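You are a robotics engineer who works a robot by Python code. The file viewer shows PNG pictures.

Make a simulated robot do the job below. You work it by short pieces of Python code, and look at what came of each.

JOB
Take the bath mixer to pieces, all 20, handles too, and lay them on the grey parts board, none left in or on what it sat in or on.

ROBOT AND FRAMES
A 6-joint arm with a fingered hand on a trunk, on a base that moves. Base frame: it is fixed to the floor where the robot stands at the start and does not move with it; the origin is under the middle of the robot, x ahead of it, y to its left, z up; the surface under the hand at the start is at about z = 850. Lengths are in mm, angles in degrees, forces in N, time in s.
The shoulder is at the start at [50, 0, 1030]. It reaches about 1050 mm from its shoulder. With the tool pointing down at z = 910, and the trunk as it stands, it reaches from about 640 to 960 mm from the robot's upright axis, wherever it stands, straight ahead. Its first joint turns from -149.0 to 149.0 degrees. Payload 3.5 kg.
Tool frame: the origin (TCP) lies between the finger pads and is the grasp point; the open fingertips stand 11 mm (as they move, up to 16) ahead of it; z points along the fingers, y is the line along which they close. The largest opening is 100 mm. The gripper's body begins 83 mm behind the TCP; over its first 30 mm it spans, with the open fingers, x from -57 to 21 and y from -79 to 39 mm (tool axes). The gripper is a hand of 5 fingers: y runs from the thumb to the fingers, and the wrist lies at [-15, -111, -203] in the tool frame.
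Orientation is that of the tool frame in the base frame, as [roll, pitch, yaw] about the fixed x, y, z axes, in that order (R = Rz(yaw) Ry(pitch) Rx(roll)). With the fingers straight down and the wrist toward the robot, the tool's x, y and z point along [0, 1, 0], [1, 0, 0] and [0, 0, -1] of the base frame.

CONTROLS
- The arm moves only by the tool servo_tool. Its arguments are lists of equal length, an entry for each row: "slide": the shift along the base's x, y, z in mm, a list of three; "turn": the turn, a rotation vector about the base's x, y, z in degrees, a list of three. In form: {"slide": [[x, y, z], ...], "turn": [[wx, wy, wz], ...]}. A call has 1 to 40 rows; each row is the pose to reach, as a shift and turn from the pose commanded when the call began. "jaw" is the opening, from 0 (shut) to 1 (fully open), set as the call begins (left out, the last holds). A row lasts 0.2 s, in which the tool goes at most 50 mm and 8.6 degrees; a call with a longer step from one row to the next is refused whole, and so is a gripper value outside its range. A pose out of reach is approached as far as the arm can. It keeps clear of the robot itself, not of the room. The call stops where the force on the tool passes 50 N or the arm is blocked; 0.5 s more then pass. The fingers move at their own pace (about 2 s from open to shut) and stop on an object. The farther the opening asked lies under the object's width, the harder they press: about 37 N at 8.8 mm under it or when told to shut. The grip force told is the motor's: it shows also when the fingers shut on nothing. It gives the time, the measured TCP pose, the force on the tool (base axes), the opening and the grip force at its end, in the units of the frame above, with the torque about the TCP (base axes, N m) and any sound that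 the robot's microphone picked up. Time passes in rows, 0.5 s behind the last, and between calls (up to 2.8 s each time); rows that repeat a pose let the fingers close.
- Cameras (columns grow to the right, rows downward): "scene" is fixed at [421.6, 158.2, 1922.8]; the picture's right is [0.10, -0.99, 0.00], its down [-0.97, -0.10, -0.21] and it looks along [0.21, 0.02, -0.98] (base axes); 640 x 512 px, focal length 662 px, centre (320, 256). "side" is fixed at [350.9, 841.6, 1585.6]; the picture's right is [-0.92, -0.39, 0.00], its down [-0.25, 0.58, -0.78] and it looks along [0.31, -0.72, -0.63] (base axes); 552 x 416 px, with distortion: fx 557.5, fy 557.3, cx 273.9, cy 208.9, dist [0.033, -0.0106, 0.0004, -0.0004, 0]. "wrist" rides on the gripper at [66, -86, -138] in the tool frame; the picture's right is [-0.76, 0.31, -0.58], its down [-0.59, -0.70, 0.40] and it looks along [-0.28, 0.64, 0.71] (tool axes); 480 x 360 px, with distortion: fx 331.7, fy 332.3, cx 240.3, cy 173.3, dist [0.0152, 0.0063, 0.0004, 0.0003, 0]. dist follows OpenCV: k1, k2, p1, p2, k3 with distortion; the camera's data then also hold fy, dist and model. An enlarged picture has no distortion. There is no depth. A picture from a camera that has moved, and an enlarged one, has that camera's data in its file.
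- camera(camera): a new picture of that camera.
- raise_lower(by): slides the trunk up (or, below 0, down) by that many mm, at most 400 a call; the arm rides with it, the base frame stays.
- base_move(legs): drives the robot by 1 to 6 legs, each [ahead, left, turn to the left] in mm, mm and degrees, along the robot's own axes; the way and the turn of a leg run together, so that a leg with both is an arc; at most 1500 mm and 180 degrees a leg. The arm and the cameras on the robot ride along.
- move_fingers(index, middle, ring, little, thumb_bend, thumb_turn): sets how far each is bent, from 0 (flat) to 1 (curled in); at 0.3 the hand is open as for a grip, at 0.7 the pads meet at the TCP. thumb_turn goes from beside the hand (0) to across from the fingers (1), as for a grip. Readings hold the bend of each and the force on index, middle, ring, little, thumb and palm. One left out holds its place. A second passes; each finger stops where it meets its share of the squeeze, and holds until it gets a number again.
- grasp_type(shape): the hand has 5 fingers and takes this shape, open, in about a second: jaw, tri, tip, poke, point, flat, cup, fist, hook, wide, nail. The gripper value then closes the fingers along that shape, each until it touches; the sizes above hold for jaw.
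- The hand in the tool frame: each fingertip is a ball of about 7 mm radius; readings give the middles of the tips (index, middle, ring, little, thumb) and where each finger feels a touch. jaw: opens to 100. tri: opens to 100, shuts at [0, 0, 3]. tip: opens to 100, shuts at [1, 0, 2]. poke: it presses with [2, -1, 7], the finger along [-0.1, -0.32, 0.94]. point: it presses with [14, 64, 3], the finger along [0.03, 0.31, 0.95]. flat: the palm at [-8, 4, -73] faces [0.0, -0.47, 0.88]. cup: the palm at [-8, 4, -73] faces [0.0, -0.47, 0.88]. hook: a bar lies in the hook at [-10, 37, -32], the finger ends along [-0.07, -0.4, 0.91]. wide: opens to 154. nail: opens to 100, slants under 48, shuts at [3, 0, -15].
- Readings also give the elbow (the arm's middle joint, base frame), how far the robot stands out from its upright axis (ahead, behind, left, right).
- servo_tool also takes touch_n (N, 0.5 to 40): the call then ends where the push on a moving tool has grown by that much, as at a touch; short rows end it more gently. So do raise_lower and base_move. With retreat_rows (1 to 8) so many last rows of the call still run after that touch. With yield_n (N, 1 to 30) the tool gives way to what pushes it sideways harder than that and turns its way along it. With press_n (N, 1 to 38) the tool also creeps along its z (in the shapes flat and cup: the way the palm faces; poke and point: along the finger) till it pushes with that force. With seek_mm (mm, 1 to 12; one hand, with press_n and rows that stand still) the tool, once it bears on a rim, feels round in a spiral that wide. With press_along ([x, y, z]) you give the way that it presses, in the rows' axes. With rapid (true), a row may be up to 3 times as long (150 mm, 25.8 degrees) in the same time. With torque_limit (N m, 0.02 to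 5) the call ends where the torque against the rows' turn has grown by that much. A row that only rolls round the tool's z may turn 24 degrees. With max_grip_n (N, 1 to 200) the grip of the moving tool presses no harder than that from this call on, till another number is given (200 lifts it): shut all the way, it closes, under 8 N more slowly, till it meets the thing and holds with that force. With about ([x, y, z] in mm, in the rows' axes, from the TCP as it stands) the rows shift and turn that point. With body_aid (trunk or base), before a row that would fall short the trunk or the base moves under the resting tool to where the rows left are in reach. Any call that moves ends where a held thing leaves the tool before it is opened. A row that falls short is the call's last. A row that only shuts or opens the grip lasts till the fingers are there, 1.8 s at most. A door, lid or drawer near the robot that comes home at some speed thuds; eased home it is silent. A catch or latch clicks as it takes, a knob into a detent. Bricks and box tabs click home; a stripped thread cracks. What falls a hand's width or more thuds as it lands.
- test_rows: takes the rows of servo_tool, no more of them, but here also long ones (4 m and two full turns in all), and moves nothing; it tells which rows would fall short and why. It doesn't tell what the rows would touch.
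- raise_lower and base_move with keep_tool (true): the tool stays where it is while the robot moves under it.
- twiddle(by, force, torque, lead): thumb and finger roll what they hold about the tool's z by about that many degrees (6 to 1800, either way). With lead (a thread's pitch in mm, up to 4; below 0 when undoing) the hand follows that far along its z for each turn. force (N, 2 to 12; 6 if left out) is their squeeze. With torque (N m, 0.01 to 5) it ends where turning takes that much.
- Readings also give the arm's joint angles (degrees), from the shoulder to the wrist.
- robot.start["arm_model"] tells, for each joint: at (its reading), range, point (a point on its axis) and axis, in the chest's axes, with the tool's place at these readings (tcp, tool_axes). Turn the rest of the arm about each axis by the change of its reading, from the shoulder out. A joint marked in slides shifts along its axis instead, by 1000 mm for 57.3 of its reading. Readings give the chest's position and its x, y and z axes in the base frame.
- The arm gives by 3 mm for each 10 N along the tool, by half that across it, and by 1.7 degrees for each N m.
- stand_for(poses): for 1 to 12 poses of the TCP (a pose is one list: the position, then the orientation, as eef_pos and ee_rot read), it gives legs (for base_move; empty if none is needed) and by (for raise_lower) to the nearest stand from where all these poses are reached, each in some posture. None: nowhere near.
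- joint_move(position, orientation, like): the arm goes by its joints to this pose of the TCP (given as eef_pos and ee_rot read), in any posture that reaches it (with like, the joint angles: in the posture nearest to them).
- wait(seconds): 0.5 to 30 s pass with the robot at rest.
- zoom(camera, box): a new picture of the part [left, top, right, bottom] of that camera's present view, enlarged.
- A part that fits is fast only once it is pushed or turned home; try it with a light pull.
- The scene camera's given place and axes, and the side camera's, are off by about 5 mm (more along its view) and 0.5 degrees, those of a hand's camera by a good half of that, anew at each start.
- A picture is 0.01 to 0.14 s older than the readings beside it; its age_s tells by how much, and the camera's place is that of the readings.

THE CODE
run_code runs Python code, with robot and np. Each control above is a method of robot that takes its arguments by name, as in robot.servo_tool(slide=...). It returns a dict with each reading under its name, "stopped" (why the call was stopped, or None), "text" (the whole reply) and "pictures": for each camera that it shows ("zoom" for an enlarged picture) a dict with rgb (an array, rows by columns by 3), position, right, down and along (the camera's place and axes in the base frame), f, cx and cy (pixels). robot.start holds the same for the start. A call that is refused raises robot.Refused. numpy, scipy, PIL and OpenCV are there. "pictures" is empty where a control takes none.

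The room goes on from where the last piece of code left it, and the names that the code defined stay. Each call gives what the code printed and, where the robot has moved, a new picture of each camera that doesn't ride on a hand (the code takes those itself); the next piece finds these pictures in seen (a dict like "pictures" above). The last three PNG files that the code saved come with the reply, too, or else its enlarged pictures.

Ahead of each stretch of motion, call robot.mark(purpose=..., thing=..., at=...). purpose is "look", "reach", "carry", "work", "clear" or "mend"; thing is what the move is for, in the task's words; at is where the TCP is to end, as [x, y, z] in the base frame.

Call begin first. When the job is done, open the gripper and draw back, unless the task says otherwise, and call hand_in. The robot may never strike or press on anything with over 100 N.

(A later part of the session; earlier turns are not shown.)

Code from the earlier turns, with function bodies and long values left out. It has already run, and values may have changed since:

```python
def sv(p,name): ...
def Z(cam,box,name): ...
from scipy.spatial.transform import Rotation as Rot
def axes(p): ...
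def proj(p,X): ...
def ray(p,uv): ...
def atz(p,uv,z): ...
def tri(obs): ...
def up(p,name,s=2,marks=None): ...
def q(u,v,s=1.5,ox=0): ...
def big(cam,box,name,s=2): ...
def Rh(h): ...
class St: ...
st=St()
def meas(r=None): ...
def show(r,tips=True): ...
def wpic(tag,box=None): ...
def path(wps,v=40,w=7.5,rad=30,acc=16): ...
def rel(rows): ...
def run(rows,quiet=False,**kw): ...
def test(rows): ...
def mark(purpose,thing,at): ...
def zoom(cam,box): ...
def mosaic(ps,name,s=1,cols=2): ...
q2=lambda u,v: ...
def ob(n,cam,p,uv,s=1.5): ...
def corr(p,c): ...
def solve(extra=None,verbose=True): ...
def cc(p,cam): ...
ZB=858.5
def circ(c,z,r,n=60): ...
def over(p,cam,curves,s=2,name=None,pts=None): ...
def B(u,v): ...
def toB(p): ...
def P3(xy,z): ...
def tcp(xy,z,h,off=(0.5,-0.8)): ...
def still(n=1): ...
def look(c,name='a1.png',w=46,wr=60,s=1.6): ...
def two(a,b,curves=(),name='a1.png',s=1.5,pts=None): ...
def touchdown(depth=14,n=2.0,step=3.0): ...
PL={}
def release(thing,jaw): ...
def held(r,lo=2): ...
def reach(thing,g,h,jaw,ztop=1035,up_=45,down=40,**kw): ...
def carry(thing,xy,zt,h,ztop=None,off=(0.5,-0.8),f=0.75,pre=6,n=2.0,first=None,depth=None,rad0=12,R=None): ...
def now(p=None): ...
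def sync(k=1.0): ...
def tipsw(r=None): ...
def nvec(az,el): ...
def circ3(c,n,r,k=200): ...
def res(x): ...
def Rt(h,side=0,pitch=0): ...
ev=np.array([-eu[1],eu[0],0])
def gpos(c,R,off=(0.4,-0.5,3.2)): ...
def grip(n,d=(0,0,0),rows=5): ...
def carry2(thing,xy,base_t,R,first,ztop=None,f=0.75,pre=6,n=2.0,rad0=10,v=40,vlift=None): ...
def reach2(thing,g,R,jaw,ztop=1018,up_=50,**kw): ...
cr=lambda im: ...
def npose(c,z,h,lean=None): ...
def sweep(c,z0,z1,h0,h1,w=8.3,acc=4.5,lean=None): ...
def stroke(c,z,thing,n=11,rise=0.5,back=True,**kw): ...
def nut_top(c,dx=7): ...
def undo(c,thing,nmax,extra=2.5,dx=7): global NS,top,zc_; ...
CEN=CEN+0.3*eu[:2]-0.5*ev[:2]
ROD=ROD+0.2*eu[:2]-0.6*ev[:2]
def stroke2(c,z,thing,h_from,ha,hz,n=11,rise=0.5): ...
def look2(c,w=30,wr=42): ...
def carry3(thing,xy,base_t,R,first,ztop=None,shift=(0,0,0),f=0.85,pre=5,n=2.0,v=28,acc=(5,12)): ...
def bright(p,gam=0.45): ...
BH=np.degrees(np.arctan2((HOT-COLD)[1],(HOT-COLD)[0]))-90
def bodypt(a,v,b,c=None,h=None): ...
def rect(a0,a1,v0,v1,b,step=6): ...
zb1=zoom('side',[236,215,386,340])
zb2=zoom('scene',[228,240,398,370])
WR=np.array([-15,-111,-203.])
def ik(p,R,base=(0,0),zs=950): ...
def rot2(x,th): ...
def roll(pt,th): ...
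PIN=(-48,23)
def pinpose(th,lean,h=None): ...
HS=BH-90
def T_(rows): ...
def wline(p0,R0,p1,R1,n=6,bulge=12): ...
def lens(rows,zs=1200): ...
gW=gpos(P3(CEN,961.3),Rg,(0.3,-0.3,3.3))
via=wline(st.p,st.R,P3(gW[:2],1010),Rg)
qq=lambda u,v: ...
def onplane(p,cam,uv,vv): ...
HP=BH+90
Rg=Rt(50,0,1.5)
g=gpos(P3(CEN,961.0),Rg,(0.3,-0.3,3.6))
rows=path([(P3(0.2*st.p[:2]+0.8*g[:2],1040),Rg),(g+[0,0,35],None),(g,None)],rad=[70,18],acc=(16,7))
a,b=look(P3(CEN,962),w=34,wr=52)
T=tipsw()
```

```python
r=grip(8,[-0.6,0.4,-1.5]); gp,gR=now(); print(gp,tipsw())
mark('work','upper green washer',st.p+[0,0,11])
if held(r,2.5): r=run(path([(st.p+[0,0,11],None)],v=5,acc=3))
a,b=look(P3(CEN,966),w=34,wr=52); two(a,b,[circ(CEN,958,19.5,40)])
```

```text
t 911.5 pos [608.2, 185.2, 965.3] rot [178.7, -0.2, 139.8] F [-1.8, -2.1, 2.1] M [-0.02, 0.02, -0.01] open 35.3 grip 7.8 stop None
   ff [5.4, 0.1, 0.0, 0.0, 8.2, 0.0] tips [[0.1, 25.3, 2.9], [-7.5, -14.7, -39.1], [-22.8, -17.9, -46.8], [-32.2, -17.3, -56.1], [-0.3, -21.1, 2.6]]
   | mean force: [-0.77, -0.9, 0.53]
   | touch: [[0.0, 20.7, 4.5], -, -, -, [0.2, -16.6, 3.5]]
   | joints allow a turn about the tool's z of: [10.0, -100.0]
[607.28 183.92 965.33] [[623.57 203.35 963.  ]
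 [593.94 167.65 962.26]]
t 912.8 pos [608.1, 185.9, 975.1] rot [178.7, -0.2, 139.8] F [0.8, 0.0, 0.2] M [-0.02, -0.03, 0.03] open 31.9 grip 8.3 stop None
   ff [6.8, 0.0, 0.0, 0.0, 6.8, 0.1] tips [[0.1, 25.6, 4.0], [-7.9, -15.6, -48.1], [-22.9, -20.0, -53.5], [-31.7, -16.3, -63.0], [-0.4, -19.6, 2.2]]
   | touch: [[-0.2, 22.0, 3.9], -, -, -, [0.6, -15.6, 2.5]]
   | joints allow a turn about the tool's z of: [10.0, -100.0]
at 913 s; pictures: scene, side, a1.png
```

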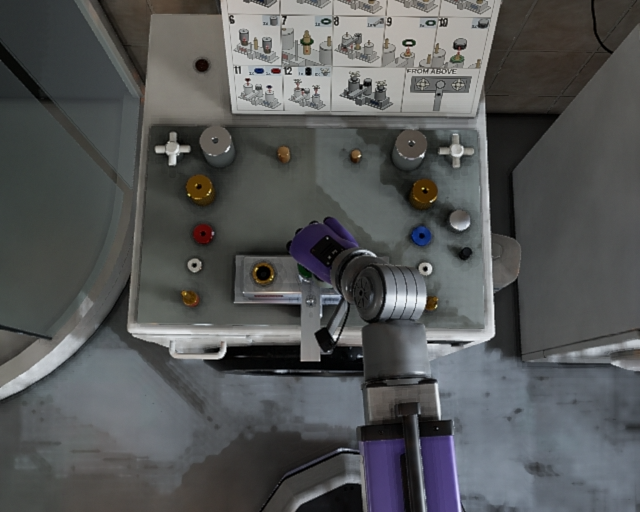

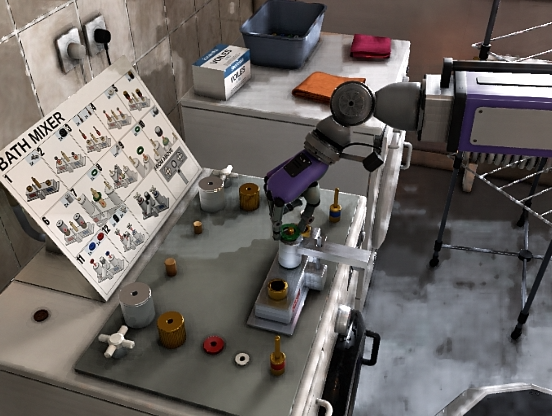

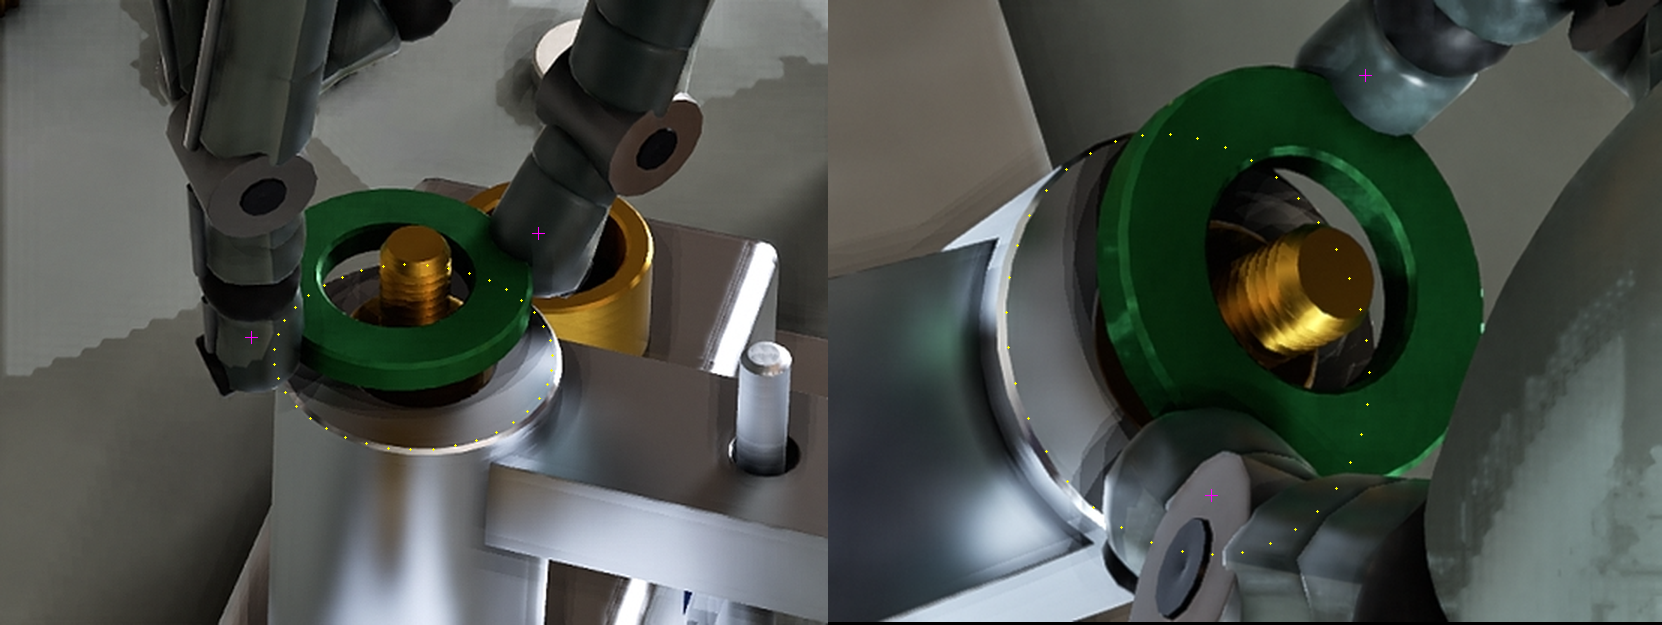

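```python
r=carry3('upper green washer',B(-18,-243),(0,3,11),Rt(52,0,1.5),998,975,f=0.95)
a,b=look(P3(PL['upper green washer'],864),w=34,wr=52); two(a,b,[circ(PL['upper green washer'],ZB,19,30)])
zz=zoom('scene',[262,245,362,370]); over(zz,'sc',[circ(CEN,978.5,4,12),circ(CEN,958,20,30),circ(ROD,970.6,3,10),rect(-136,-20,-14,14,91)],2,'a2.png')
```

```text
t 917.5 pos [612.9, -60.3, 871.3] rot [179.0, -0.4, 141.9] F [-0.6, -0.1, 0.7] M [0.0, 0.02, 0.0] open 33.0 grip 8.6 stop stopped in row 3: the force on the tool changed by as much as was asked; the commanded pose now lies on the row's line, as far along as the tool got
   ff [7.2, 0.0, 0.1, 0.1, 7.2, 0.0] tips [[0.1, 25.6, 4.0], [-8.7, -15.9, -48.7], [-23.0, -19.1, -54.8], [-31.7, -16.3, -63.0], [-2.5, -19.0, 1.8]]
   | touch: [[-0.2, 22.4, 3.6], -, -, -, [-1.3, -14.3, 2.5]]
   | joints allow a turn about the tool's z of: [30.0, -110.0]
   | stopped in row 3: the force on the tool changed by as much as was asked; the commanded pose now lies on the row's line, as far along as the tool got
at 917 s; pictures: scene, side, a1.png, a2.png
```

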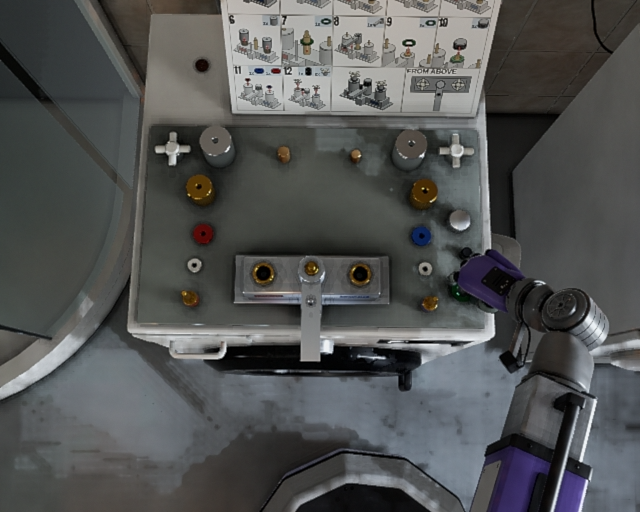

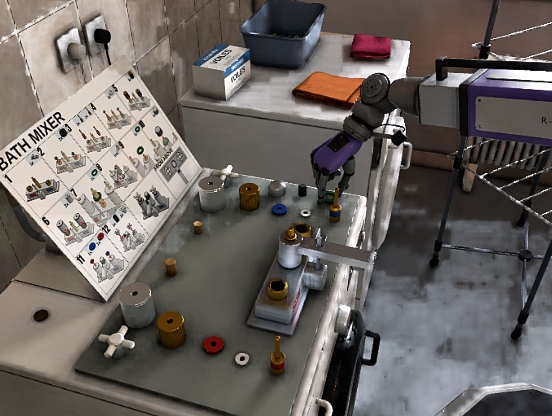

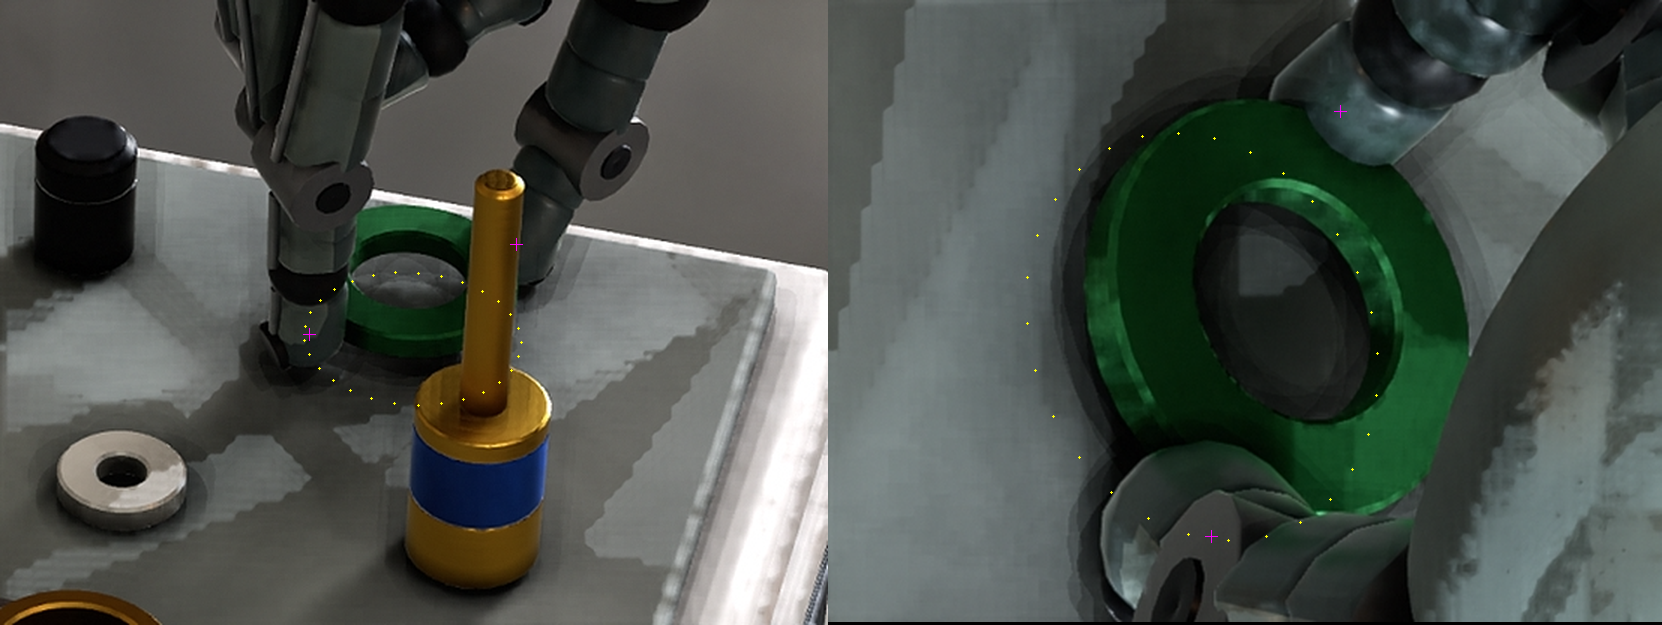

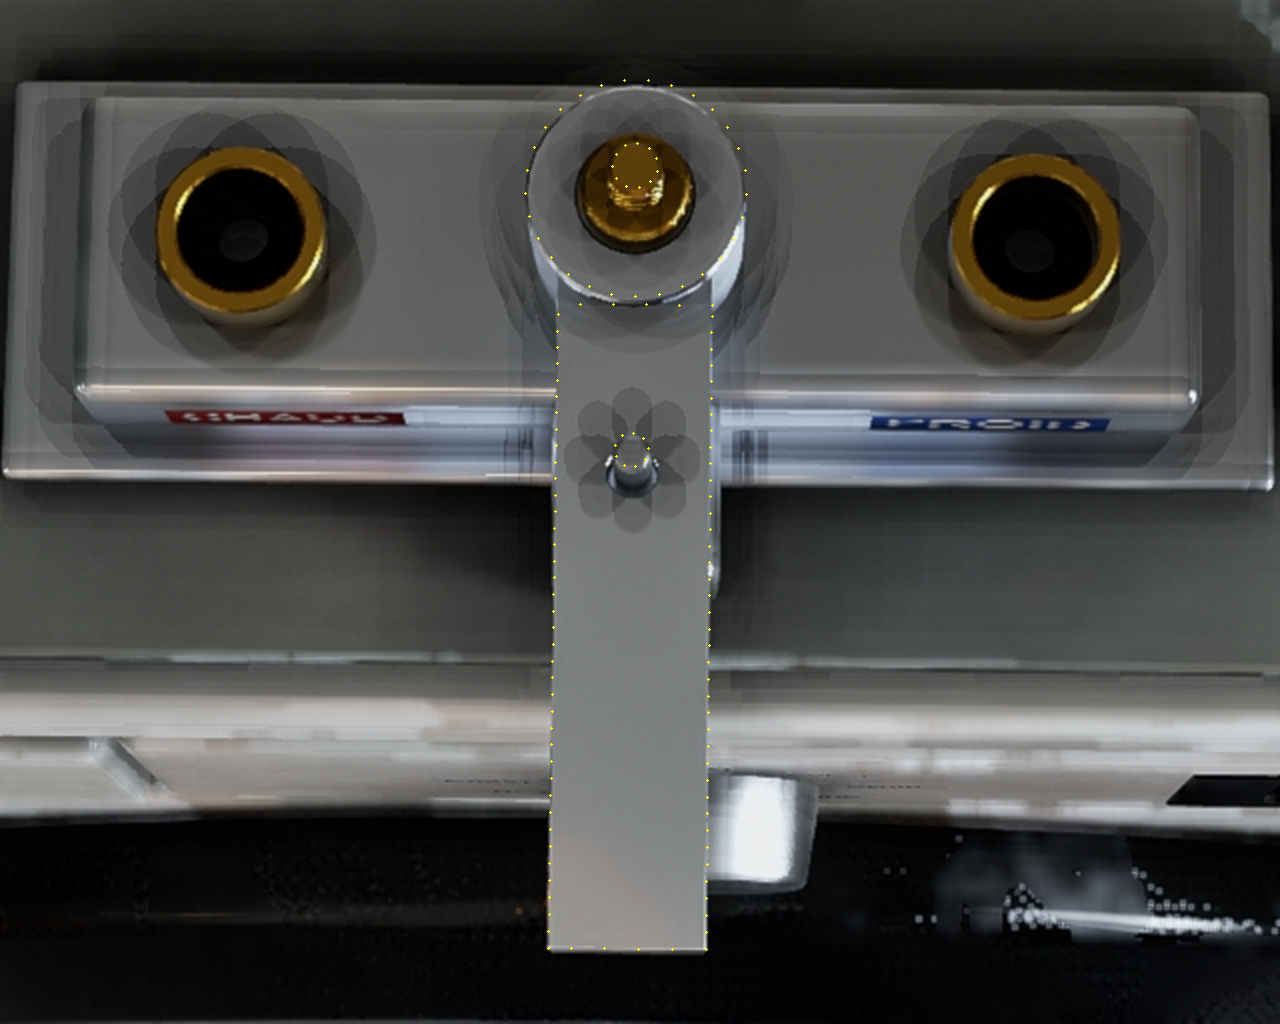

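```python
release('upper green washer',0.46)
Rsp=Rt(HP,-8); csp=bodypt(-39.5,0,942.7-ZB); g=gpos(csp,Rsp,(0.3,-0.3,3.2))
mark('reach','spout',g); p0=st.p.copy()
rows=path([(p0+[0,0,100],None),(P3(0.6*p0[:2]+0.4*g[:2],1010),Rt(65,-3)),(P3(g[:2],1005),Rsp),(g,None)],rad=[30,60,20],acc=(16,8))
print(lens(rows)); T_(rows)
r=run(rows,jaw=0.42)
a,b=look(csp,w=44,wr=62); two(a,b,[rect(-136,-20,-14,14,91),rect(-136,-20,-14,14,77.4)])
T=tipsw(); print(T,T.mean(0)-csp,meas()[0]-g)
```

```text
L 507..541 j6 max 83
every row is in reach
t 922.4 pos [568.5, 181.6, 946.6] rot [179.6, 8.3, -174.0] F [0.5, 0.2, 0.5] M [0.01, -0.04, -0.02] open 39.6 grip 0.0 stop None
   ff [0.1, 0.0, 0.1, 0.1, 0.0, 0.0] tips [[0.2, 27.6, 4.1], [-8.3, -12.4, -31.8], [-22.9, -15.8, -40.7], [-33.8, -15.6, -49.0], [0.3, -29.2, 3.4]]
   | joints allow a turn about the tool's z of: [20.0, -90.0]
[[565.8  208.9  942.61]
 [571.52 152.39 942.92]] [-0.35 -0.29  0.07] [-0.33  0.38  0.69]
at 922 s; pictures: scene, side, a1.png
```

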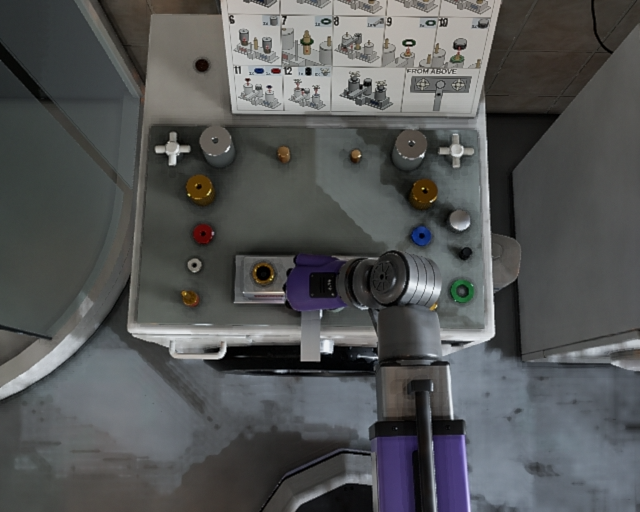

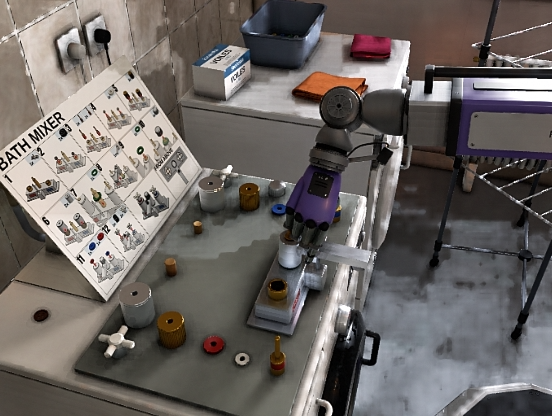

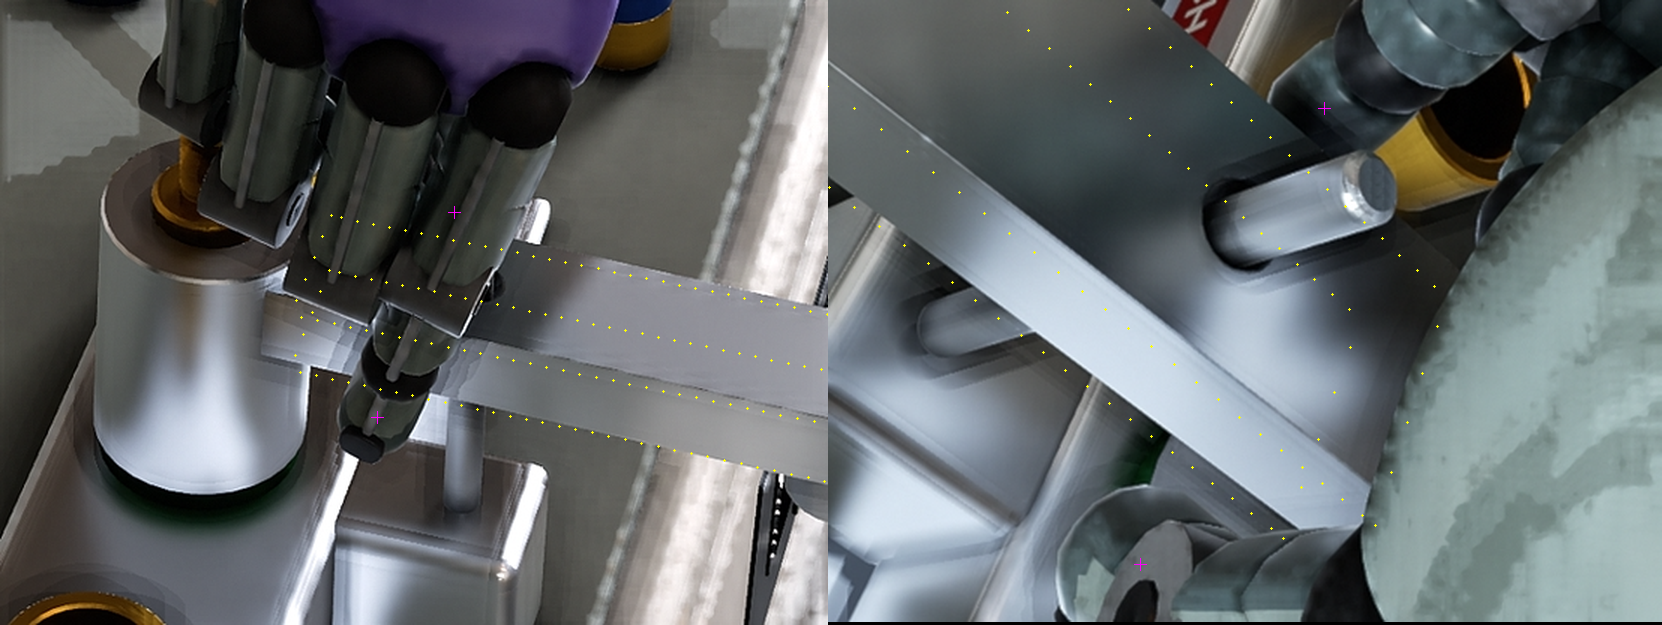

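```python
r=grip(24,[0,0,0.5]); gp,gR=now(); print(gp)
mark('work','spout',st.p+[0,0,25])
if held(r,8): r=run(path([(st.p+[0,0,25],None)],v=8,acc=4)+[(st.p+[0,0,25],st.R)]*2,touch_n=14)
a,b=look(csp+[10,0,10],w=60,wr=90); two(a,b,[])
```

```text
t 924.5 pos [568.5, 181.7, 946.5] rot [179.6, 8.3, -174.1] F [0.1, 0.7, -0.3] M [-0.01, 0.01, 0.02] open 18.0 grip 23.8 stop None
   ff [25.2, 0.0, 0.0, 0.0, 24.7, 0.1] tips [[0.4, 17.6, 3.8], [-7.7, -16.2, -44.2], [-23.4, -19.8, -52.2], [-31.3, -17.6, -61.0], [0.5, -18.3, 3.2]]
   | mean force: [0.01, 0.57, 0.12]
   | touch: [[-0.1, 14.4, 4.1], -, -, -, [-0.6, -14.2, 2.9]]
   | joints allow a turn about the tool's z of: [20.0, -90.0]
[568.28 181.52 946.57]
t 926.2 pos [568.4, 181.0, 970.9] rot [179.6, 8.2, -174.1] F [-0.2, 0.5, -1.9] M [-0.01, 0.01, 0.0] open 17.5 grip 24.0 stop None
   ff [24.4, 0.1, 0.1, 0.0, 24.4, 0.0] tips [[0.4, 17.6, 3.8], [-7.9, -16.3, -49.7], [-23.0, -18.3, -55.0], [-32.1, -17.4, -61.8], [0.1, -19.6, 3.4]]
   | mean force: [-0.5, 0.24, -3.02]
   | touch: [[-0.5, 14.4, 4.2], -, -, -, [1.2, -14.2, 3.5]]
   | joints allow a turn about the tool's z of: [20.0, -80.0]
at 926 s; pictures: scene, side, a1.png
```

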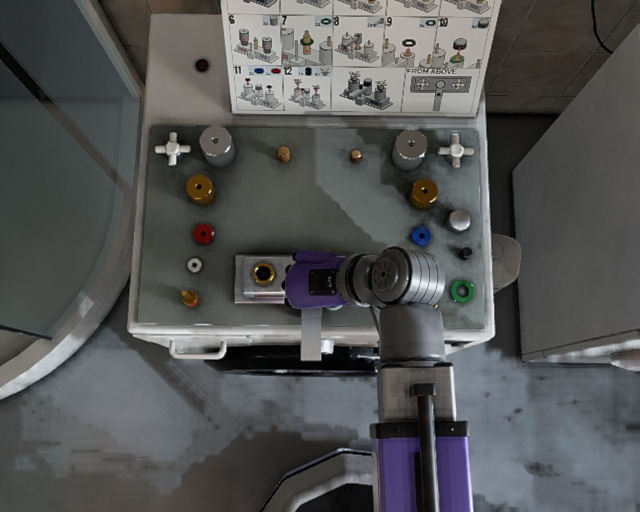

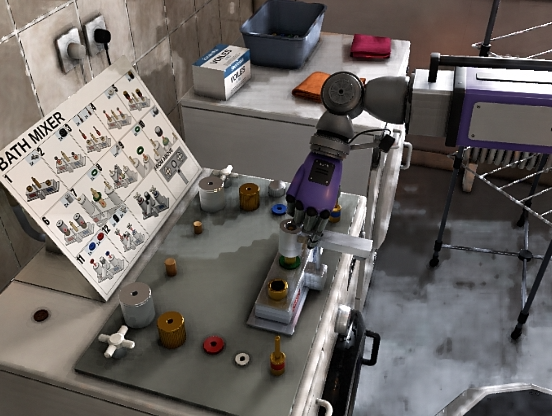

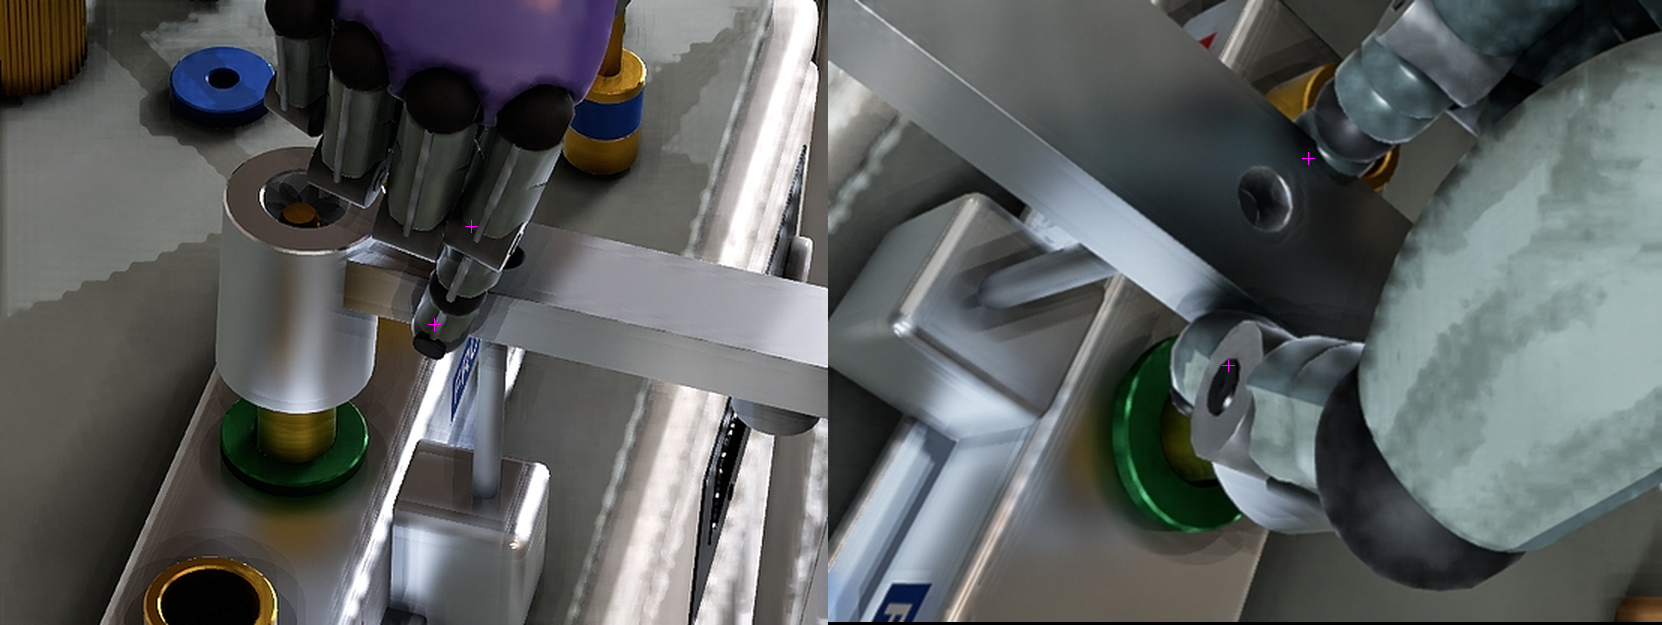

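```python
Rpl=Rt(HP,-8-9.8); pin_t=gR.inv().apply(csp-gp)
PL['spout']=B(48,243); g=P3(PL['spout'],ZB+0.3+35.7)-Rpl.apply(pin_t); mark('carry','spout',g)
rows=path([(P3(st.p[:2],1040),None),(P3(g[:2],1020),Rpl),(g+[0,0,6],None)],rad=[9,45],acc=(6,10),v=30,w=5)
print(lens(rows)); T_(rows)
r=run(rows)
if not r['stopped']:
    sync(); r=touchdown(st.p[2]-g[2]+7,3.5)
a,b=look(P3(B(25,243),885),w=75,wr=120); two(a,b,[])
```

```text
L 521..632 j6 max 85
every row is in reach
t 930.2 pos [630.3, 432.1, 904.6] rot [179.8, 17.9, -173.9] F [-0.3, -0.4, -3.9] M [-0.01, 0.01, 0.01] open 17.8 grip 24.2 stop None
   ff [24.1, 0.1, 0.1, 0.1, 24.2, 0.0] tips [[0.4, 17.6, 3.8], [-7.9, -16.3, -49.7], [-23.0, -18.3, -55.0], [-32.1, -17.4, -61.8], [1.2, -19.0, 2.8]]
   | touch: [[-0.1, 13.9, 4.8], -, -, -, [0.9, -13.5, 2.4]]
   | joints allow a turn about the tool's z of: [50.0, -110.0]
t 931.6 pos [630.2, 432.3, 898.2] rot [179.8, 17.9, -173.9] F [-0.2, -0.4, -2.5] M [0.02, 0.01, 0.01] open 17.8 grip 23.8 stop stopped in row 4: the force on the tool changed by as much as was asked; the commanded pose now lies on the row's line, as far along as the tool got
   ff [24.6, 0.0, 0.1, 0.0, 24.7, 0.0] tips [[0.4, 17.6, 3.8], [-7.9, -16.3, -49.7], [-23.0, -18.3, -55.0], [-32.1, -17.4, -61.8], [1.2, -19.0, 2.8]]
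   | touch: [[0.0, 14.7, 3.9], -, -, -, [1.2, -14.0, 2.8]]
   | joints allow a turn about the tool's z of: [40.0, -110.0]
   | stopped in row 4: the force on the tool changed by as much as was asked; the commanded pose now lies on the row's line, as far along as the tool got
at 932 s; pictures: scene, side, a1.png
```

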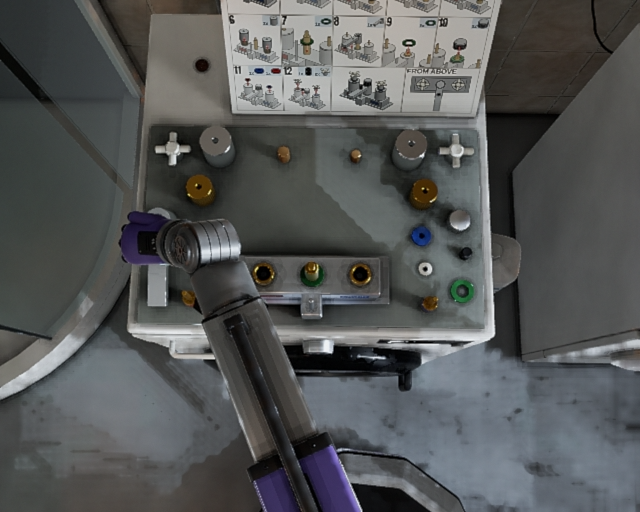

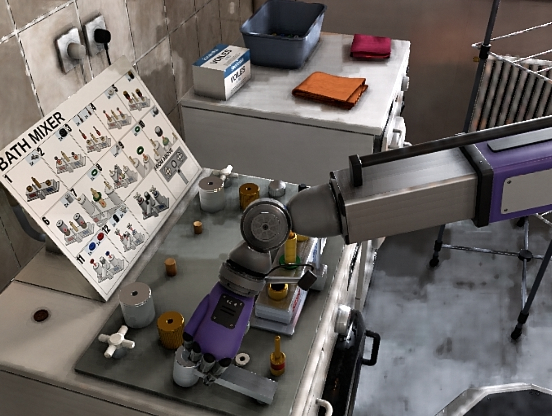

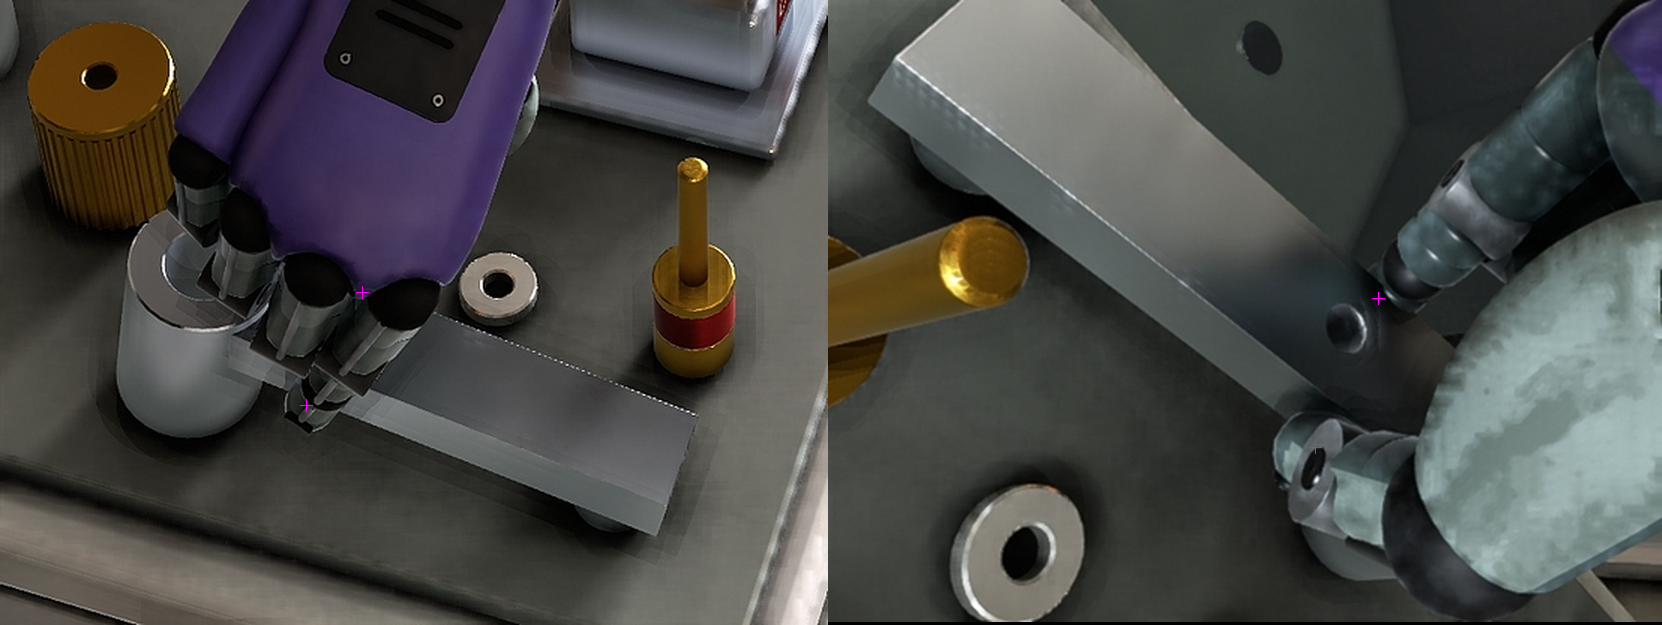

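```python
import inspect
r=release('spout',0.42); show(r)
p=st.p+[0,0,115]
mark('clear','spout',p)
r=run(path([(p,None)],v=35))
print(r['text'])
```

```text
t 936.7 pos [631.7, 434.3, 897.7] rot [179.8, 17.9, -173.9] F [-0.1, 0.3, 0.7] M [0.0, 0.01, -0.03] open 35.5 grip 0.1 stop None
   ff [0.0, 0.1, 0.0, 0.0, 0.1, 0.0] tips [[-0.2, 27.7, 4.0], [-9.0, -12.4, -32.5], [-24.4, -15.4, -41.5], [-32.9, -15.9, -48.9], [0.5, -30.0, 2.6]]
   | mean force: [0.01, -0.04, -0.06]
   | joints allow a turn about the tool's z of: [40.0, -110.0]
t 938.7 pos [629.6, 435.0, 1013.8] rot [179.8, 17.9, -174.0] F [0.2, 0.3, -0.4] M [0.03, 0.0, 0.01] open 35.5 grip 0.0 stop None
   ff [0.0, 0.1, 0.0, 0.0, 0.0, 0.0] tips [[-0.2, 27.7, 4.0], [-9.0, -12.4, -32.5], [-24.4, -15.4, -41.5], [-32.9, -15.9, -48.9], [0.5, -30.0, 2.6]]
   | joints allow a turn about the tool's z of: [220.0, -110.0]
clock: 938.7
eef_pos: [629.6, 435.0, 1013.8]
ee_rot: [179.8, 17.9, -174.0]
contact_force: [0.2, 0.3, -0.4]
moment: [0.03, 0.0, 0.01]
opening: 35.5
gripper_force: 0.0
shape: tip
bend: [0.52, 0.91, 0.94, 0.96, 0.54, 1.0]
finger forces: [0.0, 0.1, 0.0, 0.0, 0.0, 0.0]
fingertips: [[-0.2, 27.7, 4.0], [-9.0, -12.4, -32.5], [-24.4, -15.4, -41.5], [-32.9, -15.9, -48.9], [0.5, -30.0, 2.6]]
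joint angles: [-30.2, 91.2, 0.0, 8.5, 30.4, -62.9, -79.1]
elbow: [504.8, 265.4, 1210.1]
joints allow a turn about the tool's z of: [220.0, -110.0]
trunk travel left (down, up): [-695.0, 15.0]
robot x, y, heading: [-1.2, 0.5, 0.2]
stands out: [669.0, 310.0, 475.0, 310.0]
chest position: [0.8, 2.0, 1198.8]
chest axes: [[1.0, 0.0, -0.0007], [0.0, 1.0, -0.0015], [0.0007, 0.0015, 1.0]]
at 939 s; pictures: scene, side
```

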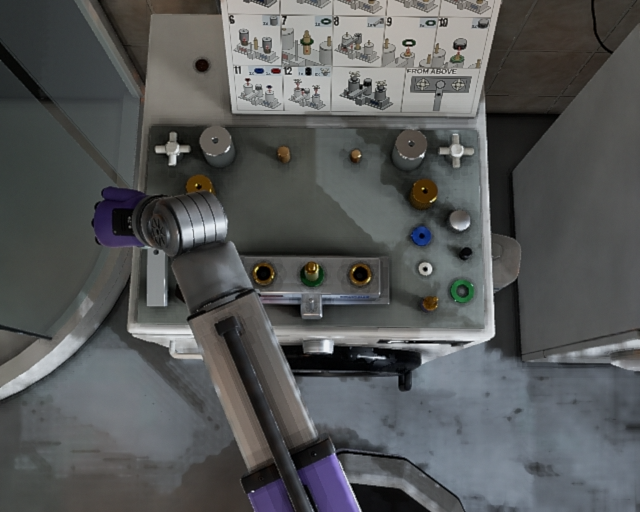

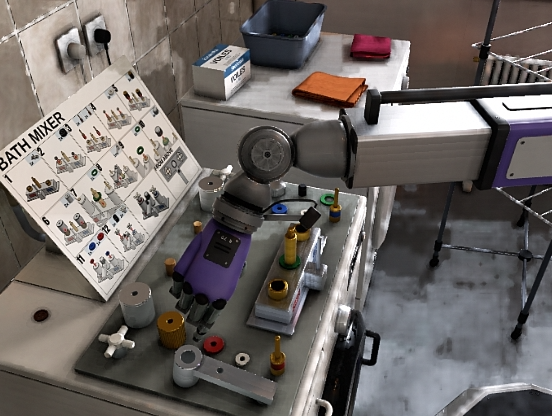

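```python
from PIL import Image
z1=zoom('scene',[230,230,400,340]); Image.fromarray(z1['rgb']).save('a.png')
z2=zoom('side',[230,200,370,350]); Image.fromarray(z2['rgb']).save('b.png')
z3=zoom('side',[0,60,210,300]); Image.fromarray(z3['rgb']).save('c.png')
```

```text
at 943 s; pictures: a.png, b.png, c.png
```

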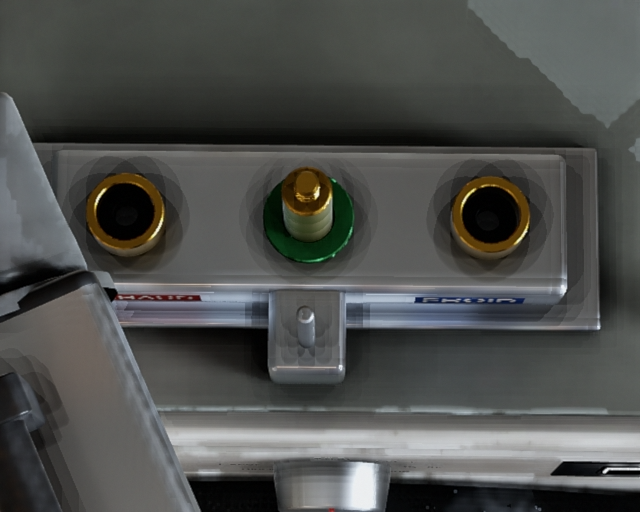

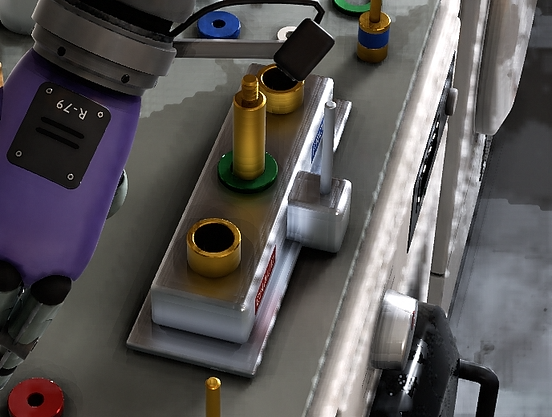

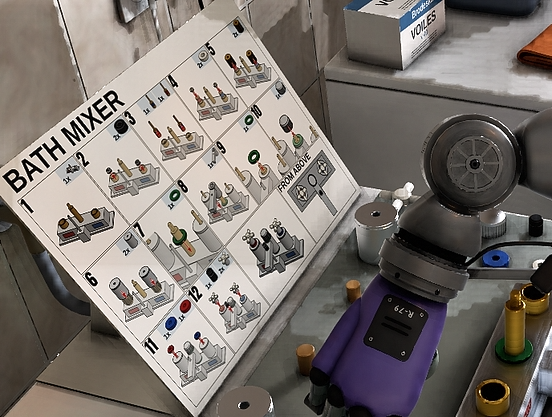

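```python
g0,R0=pinpose(0,30); print(g0,R0.as_euler('xyz',degrees=True),PIN)
zt=R0.apply([0,0,1]); print(zt)
pre=g0-zt*75
hi=pre+[8,0,55]
print(pre,hi)
wl=wline(st.p,st.R,hi,R0,n=8,bulge=12)
for p,R in wl: print(np.round(p),np.round(toB(p)),np.round(ik(p,R,(0,0),1200)))
rows=path(wl+[(pre,None)],v=45,w=8.2,rad=30)
print(len(rows),lens(rows)); 
T_(rows[:40])
```

```text
[558.8  179.89 883.95] [180.   -30.     5.85] (-48, 23)
[ 0.5   0.05 -0.87]
[521.49 176.07 948.9 ] [ 529.49  176.07 1003.9 ]
[577. 403. 992.] [-10. 219.] [604.   1.  77.  29.]
[534. 362. 976.] [-56. 182.] [585.   0.  88.  29.]
[506. 313. 966.] [-89. 136.] [564.  -0.  97.  30.]
[493. 264. 963.] [-107.   89.] [542.  -1. 103.  31.]
[493. 221. 968.] [-112.   46.] [518.  -1. 105.  31.]
[502. 189. 977.] [-105.   14.] [493.  -2. 101.  32.]
[516. 174. 990.] [-93.  -3.] [467.  -3.  94.  33.]
[ 529.  176. 1004.] [-79.  -2.] [440.  -4.  84.  34.]
26 L 439..622 j6 max 105
would fall short: row 16, 17, 18, 19, 20, 21, 22, 23, 24, 25, 26 (row 16: joint 6 at its end (1 is at the shoulder); short by 3.0 mm and 2.0 degrees; the last pose is in reach with the trunk moved by -300.0 mm; with body_aid the robot looks for a place from which the rows are in reach)
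at 945 s; pictures: scene, side
```

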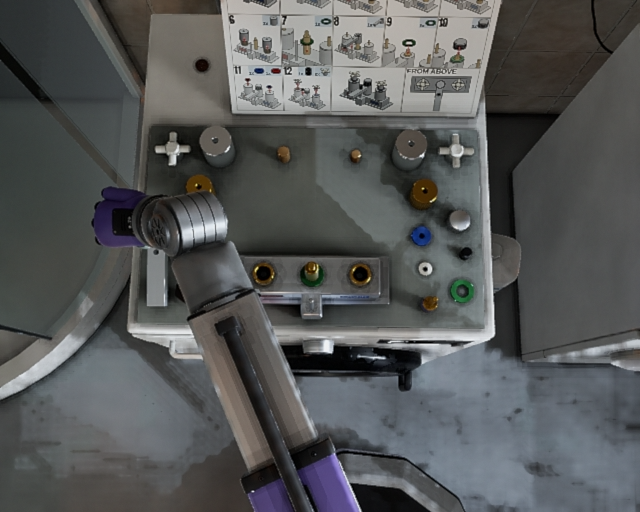

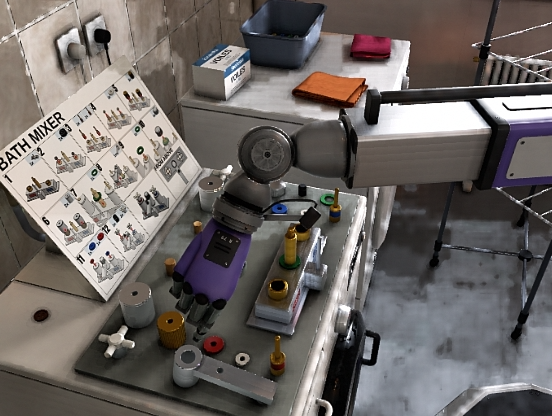

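```python
print(robot.start['arm_model'])
def hline(p0,h0,l0,p1,h1,l1,n=8,bulge=0,zb=0):
    R0_,R1_=Rt(h0,l0),Rt(h1,l1); w0,w1=p0+R0_.apply(WR),p1+R1_.apply(WR); out=[]
    for t in np.linspace(0,1,n+1)[1:]:
        h=h0+(h1-h0)*t
        # lean so that the fingers point forward
        f=-l0+(l1+l0)*t
        R=Rot.from_rotvec(-f*np.array([-np.sin(np.radians(BH)),np.cos(np.radians(BH)),0]),degrees=True)*Rh(h)
        w=w0+(w1-w0)*t; w[:2]+=w[:2]/np.linalg.norm(w[:2])*bulge*np.sin(np.pi*t); w[2]+=zb*np.sin(np.pi*t); out.append((w-R.apply(WR),R))
    return out
hi=g0+[6,0,120]
wl=hline(st.p,BH+90,-17.8,hi,BH-90,30)
for p,R in wl: print(np.round(p),np.round(toB(p)),np.round(ik(p,R,(0,0),1200)))
print((wl[-1][1]*R0.inv()).magnitude())
```

```text
{'at': [9.27, 117.19, 0.0, 10.17, 5.64, -80.59, -8.35], 'range': [[-147.0, 147.0], [38.0, 138.0], [0.0, 0.0], [0.0, 19.0], [-164.0, 164.0], [-115.0, 115.0], [-172.0, 172.0]], 'point': [[49.3, -0.4, -129.6], [49.1, -0.5, 0.4], [365.0, -52.1, 165.1], [538.4, -80.5, 255.5], [538.4, -80.5, 255.5], [626.1, -94.9, 301.2], [665.3, -94.8, 249.4]], 'axis': [[0.0008, 0.0004, -1.0], [-0.1612, -0.9869, -0.0006], [0.0, 0.0, 0.0], [0.8775, -0.1436, 0.4576], [0.8775, -0.1436, 0.4576], [-0.116, -0.9893, -0.0879], [0.6025, 0.0003, -0.7981]], 'slides': [False, False, False, True, False, False, False], 'tcp': [737.5, -79.8, 98.4], 'tool_axes': [[0.0001, 1.0, 0.0004], [1.0, -0.0001, 0.0009], [0.0009, 0.0004, -1.0]]}
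[ 657.  430. 1024.] [ 73. 237.] [604.   1.  49.  29.]
[ 681.  410. 1036.] [ 95. 216.] [585.   0.  38.  29.]
[ 696.  376. 1046.] [106. 180.] [566.  -0.  32.  29.]
[ 698.  331. 1051.] [104. 136.] [547.  -1.  36.  30.]
[ 684.  283. 1050.] [85. 89.] [528.  -1.  47.  30.]
[ 656.  238. 1041.] [52. 47.] [509.  -2.  60.  31.]
[ 614.  202. 1026.] [ 8. 15.] [490.  -3.  72.  32.]
[ 565.  180. 1004.] [-44.  -2.] [471.  -3.  83.  32.]
5.733779382204876e-17
at 945 s; pictures: none, as the robot has not moved
```

```python
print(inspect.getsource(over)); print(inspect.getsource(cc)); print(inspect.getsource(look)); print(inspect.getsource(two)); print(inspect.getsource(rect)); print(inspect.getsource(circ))
hi=g0+[2,0,118]
wl=hline(st.p,BH+90,-17.8,hi,BH-90,23,zb=-8)
mid=g0+[0,0,30]
rows=path(wl+[(mid,Rt(BH-90,29))],v=45,w=8.2,rad=30)
print(len(rows),lens(rows)); T_(rows)
for p,R in rows: print(np.round(toB(p)),round(p[2]),end='; ')
```

```text
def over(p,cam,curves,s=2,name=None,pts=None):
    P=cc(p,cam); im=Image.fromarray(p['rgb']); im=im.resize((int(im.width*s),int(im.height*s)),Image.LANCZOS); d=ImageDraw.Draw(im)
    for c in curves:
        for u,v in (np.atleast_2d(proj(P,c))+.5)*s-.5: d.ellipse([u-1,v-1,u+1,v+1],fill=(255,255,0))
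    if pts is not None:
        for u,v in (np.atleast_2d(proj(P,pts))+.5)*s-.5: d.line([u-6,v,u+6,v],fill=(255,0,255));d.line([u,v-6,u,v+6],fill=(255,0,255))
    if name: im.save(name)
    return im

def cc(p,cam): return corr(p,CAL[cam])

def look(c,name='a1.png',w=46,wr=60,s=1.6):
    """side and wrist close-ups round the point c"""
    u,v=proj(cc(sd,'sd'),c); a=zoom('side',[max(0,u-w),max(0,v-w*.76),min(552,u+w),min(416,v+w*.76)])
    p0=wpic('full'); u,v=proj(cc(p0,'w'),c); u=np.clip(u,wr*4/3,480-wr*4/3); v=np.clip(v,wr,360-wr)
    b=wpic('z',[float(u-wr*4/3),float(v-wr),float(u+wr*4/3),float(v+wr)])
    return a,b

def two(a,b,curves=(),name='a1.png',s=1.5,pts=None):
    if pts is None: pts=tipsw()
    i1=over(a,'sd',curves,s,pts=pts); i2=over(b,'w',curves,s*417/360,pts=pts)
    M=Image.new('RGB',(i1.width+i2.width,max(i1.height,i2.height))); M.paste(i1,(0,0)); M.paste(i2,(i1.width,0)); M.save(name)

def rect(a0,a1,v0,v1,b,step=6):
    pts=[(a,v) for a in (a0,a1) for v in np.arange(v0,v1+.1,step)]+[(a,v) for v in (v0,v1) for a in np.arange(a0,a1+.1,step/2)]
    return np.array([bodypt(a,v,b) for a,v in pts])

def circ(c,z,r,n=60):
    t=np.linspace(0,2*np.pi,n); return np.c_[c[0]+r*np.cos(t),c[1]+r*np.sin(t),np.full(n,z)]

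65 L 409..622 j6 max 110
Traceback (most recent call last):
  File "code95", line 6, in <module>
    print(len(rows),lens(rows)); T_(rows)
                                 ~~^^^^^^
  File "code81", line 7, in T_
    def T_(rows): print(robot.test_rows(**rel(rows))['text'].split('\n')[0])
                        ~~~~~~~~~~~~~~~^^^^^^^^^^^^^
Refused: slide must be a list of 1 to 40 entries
at 945 s; pictures: none, as the robot has not moved
```

```python
def dense_path(poses,v=45,w=8.2,acc=(16,16)):
    """poses: dense list of (p,R) beginning after the present pose"""
    P=[st.p.copy()]+[np.array(p,float) for p,R in poses]; Q=[st.R]+[R for p,R in poses]; k=v/w
    d=[max(np.linalg.norm(P[i+1]-P[i]),k*np.degrees((Q[i+1]*Q[i].inv()).magnitude())) for i in range(len(P)-1)]
    s=np.r_[0,np.cumsum(d)]; L=s[-1]; n=1
    while True:
        steps=np.array([min(v,acc[0]*(i+.6),acc[1]*(n-i-.4)) for i in range(n)])
        if steps.sum()>=L: break
        n+=1
    out=[]
    for x in np.cumsum(steps)/steps.sum()*L:
        i=min(np.searchsorted(s,x-1e-9)-1,len(d)-1); t=(x-s[i])/max(d[i],1e-9)
        out.append((P[i]+(P[i+1]-P[i])*t,Rot.from_rotvec((Q[i+1]*Q[i].inv()).as_rotvec()*t)*Q[i]))
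    return out
def rel(rows):
    T=[];prev=np.zeros(3)
    for p,R in rows:
        rv=(R*st.R.inv()).as_rotvec(degrees=True); n=np.linalg.norm(rv)
        if n>90:
            alt=rv*(n-360)/n
            if np.linalg.norm(alt-prev)<np.linalg.norm(rv-prev): rv=alt
        T.append([round(float(x),3) for x in rv]); prev=rv
    return dict(slide=[[round(float(x),2) for x in p-st.p] for p,R in rows],turn=T)
hi=g0+[2,0,116]
wl=hline(st.p,BH+90,-17.8,hi,BH-90,23,n=40,zb=-8)
mid=g0+[0,0,28]
dn=[(hi+(mid-hi)*t,Rt(BH-90,23+6*t)) for t in np.linspace(0,1,11)[1:]]
rows=dense_path(wl+dn,acc=(16,10))
print(len(rows),lens(rows)); T_(rows)
for p,R in rows: print(np.round(toB(p)),round(p[2]),end='; ')
cv=[rect(-39,39,-125,125,6),rect(-64,-29.5,-14.5,14.5,40,3),rect(-29.5,29.5,-107,107,40)]
over(z1,'sc',cv,1.5,'a.png'); over(z2,'sd',cv,1.5,'b.png')
```

```text
28 L 482..622 j6 max 86
every row is in reach
[ 48. 243.] 1014; [ 53. 243.] 1015; [ 62. 242.] 1018; [ 71. 238.] 1020; [ 80. 232.] 1023; [ 88. 225.] 1026; [ 94. 215.] 1028; [100. 204.] 1031; [104. 191.] 1033; [106. 177.] 1034; [107. 162.] 1036; [105. 146.] 1036; [102. 129.] 1036; [ 96. 113.] 1036; [89. 96.] 1035; [79. 80.] 1033; [68. 65.] 1031; [55. 51.] 1028; [40. 38.] 1024; [24. 26.] 1020; [ 7. 16.] 1016; [-12.   8.] 1010; [-31.   2.] 1005; [-48.  -1.] 994; [-49.  -1.] 959; [-49.  -1.] 933; [-50.  -1.] 918; [-50.  -1.] 912;
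at 948 s; pictures: scene, side, a.png, b.png
```

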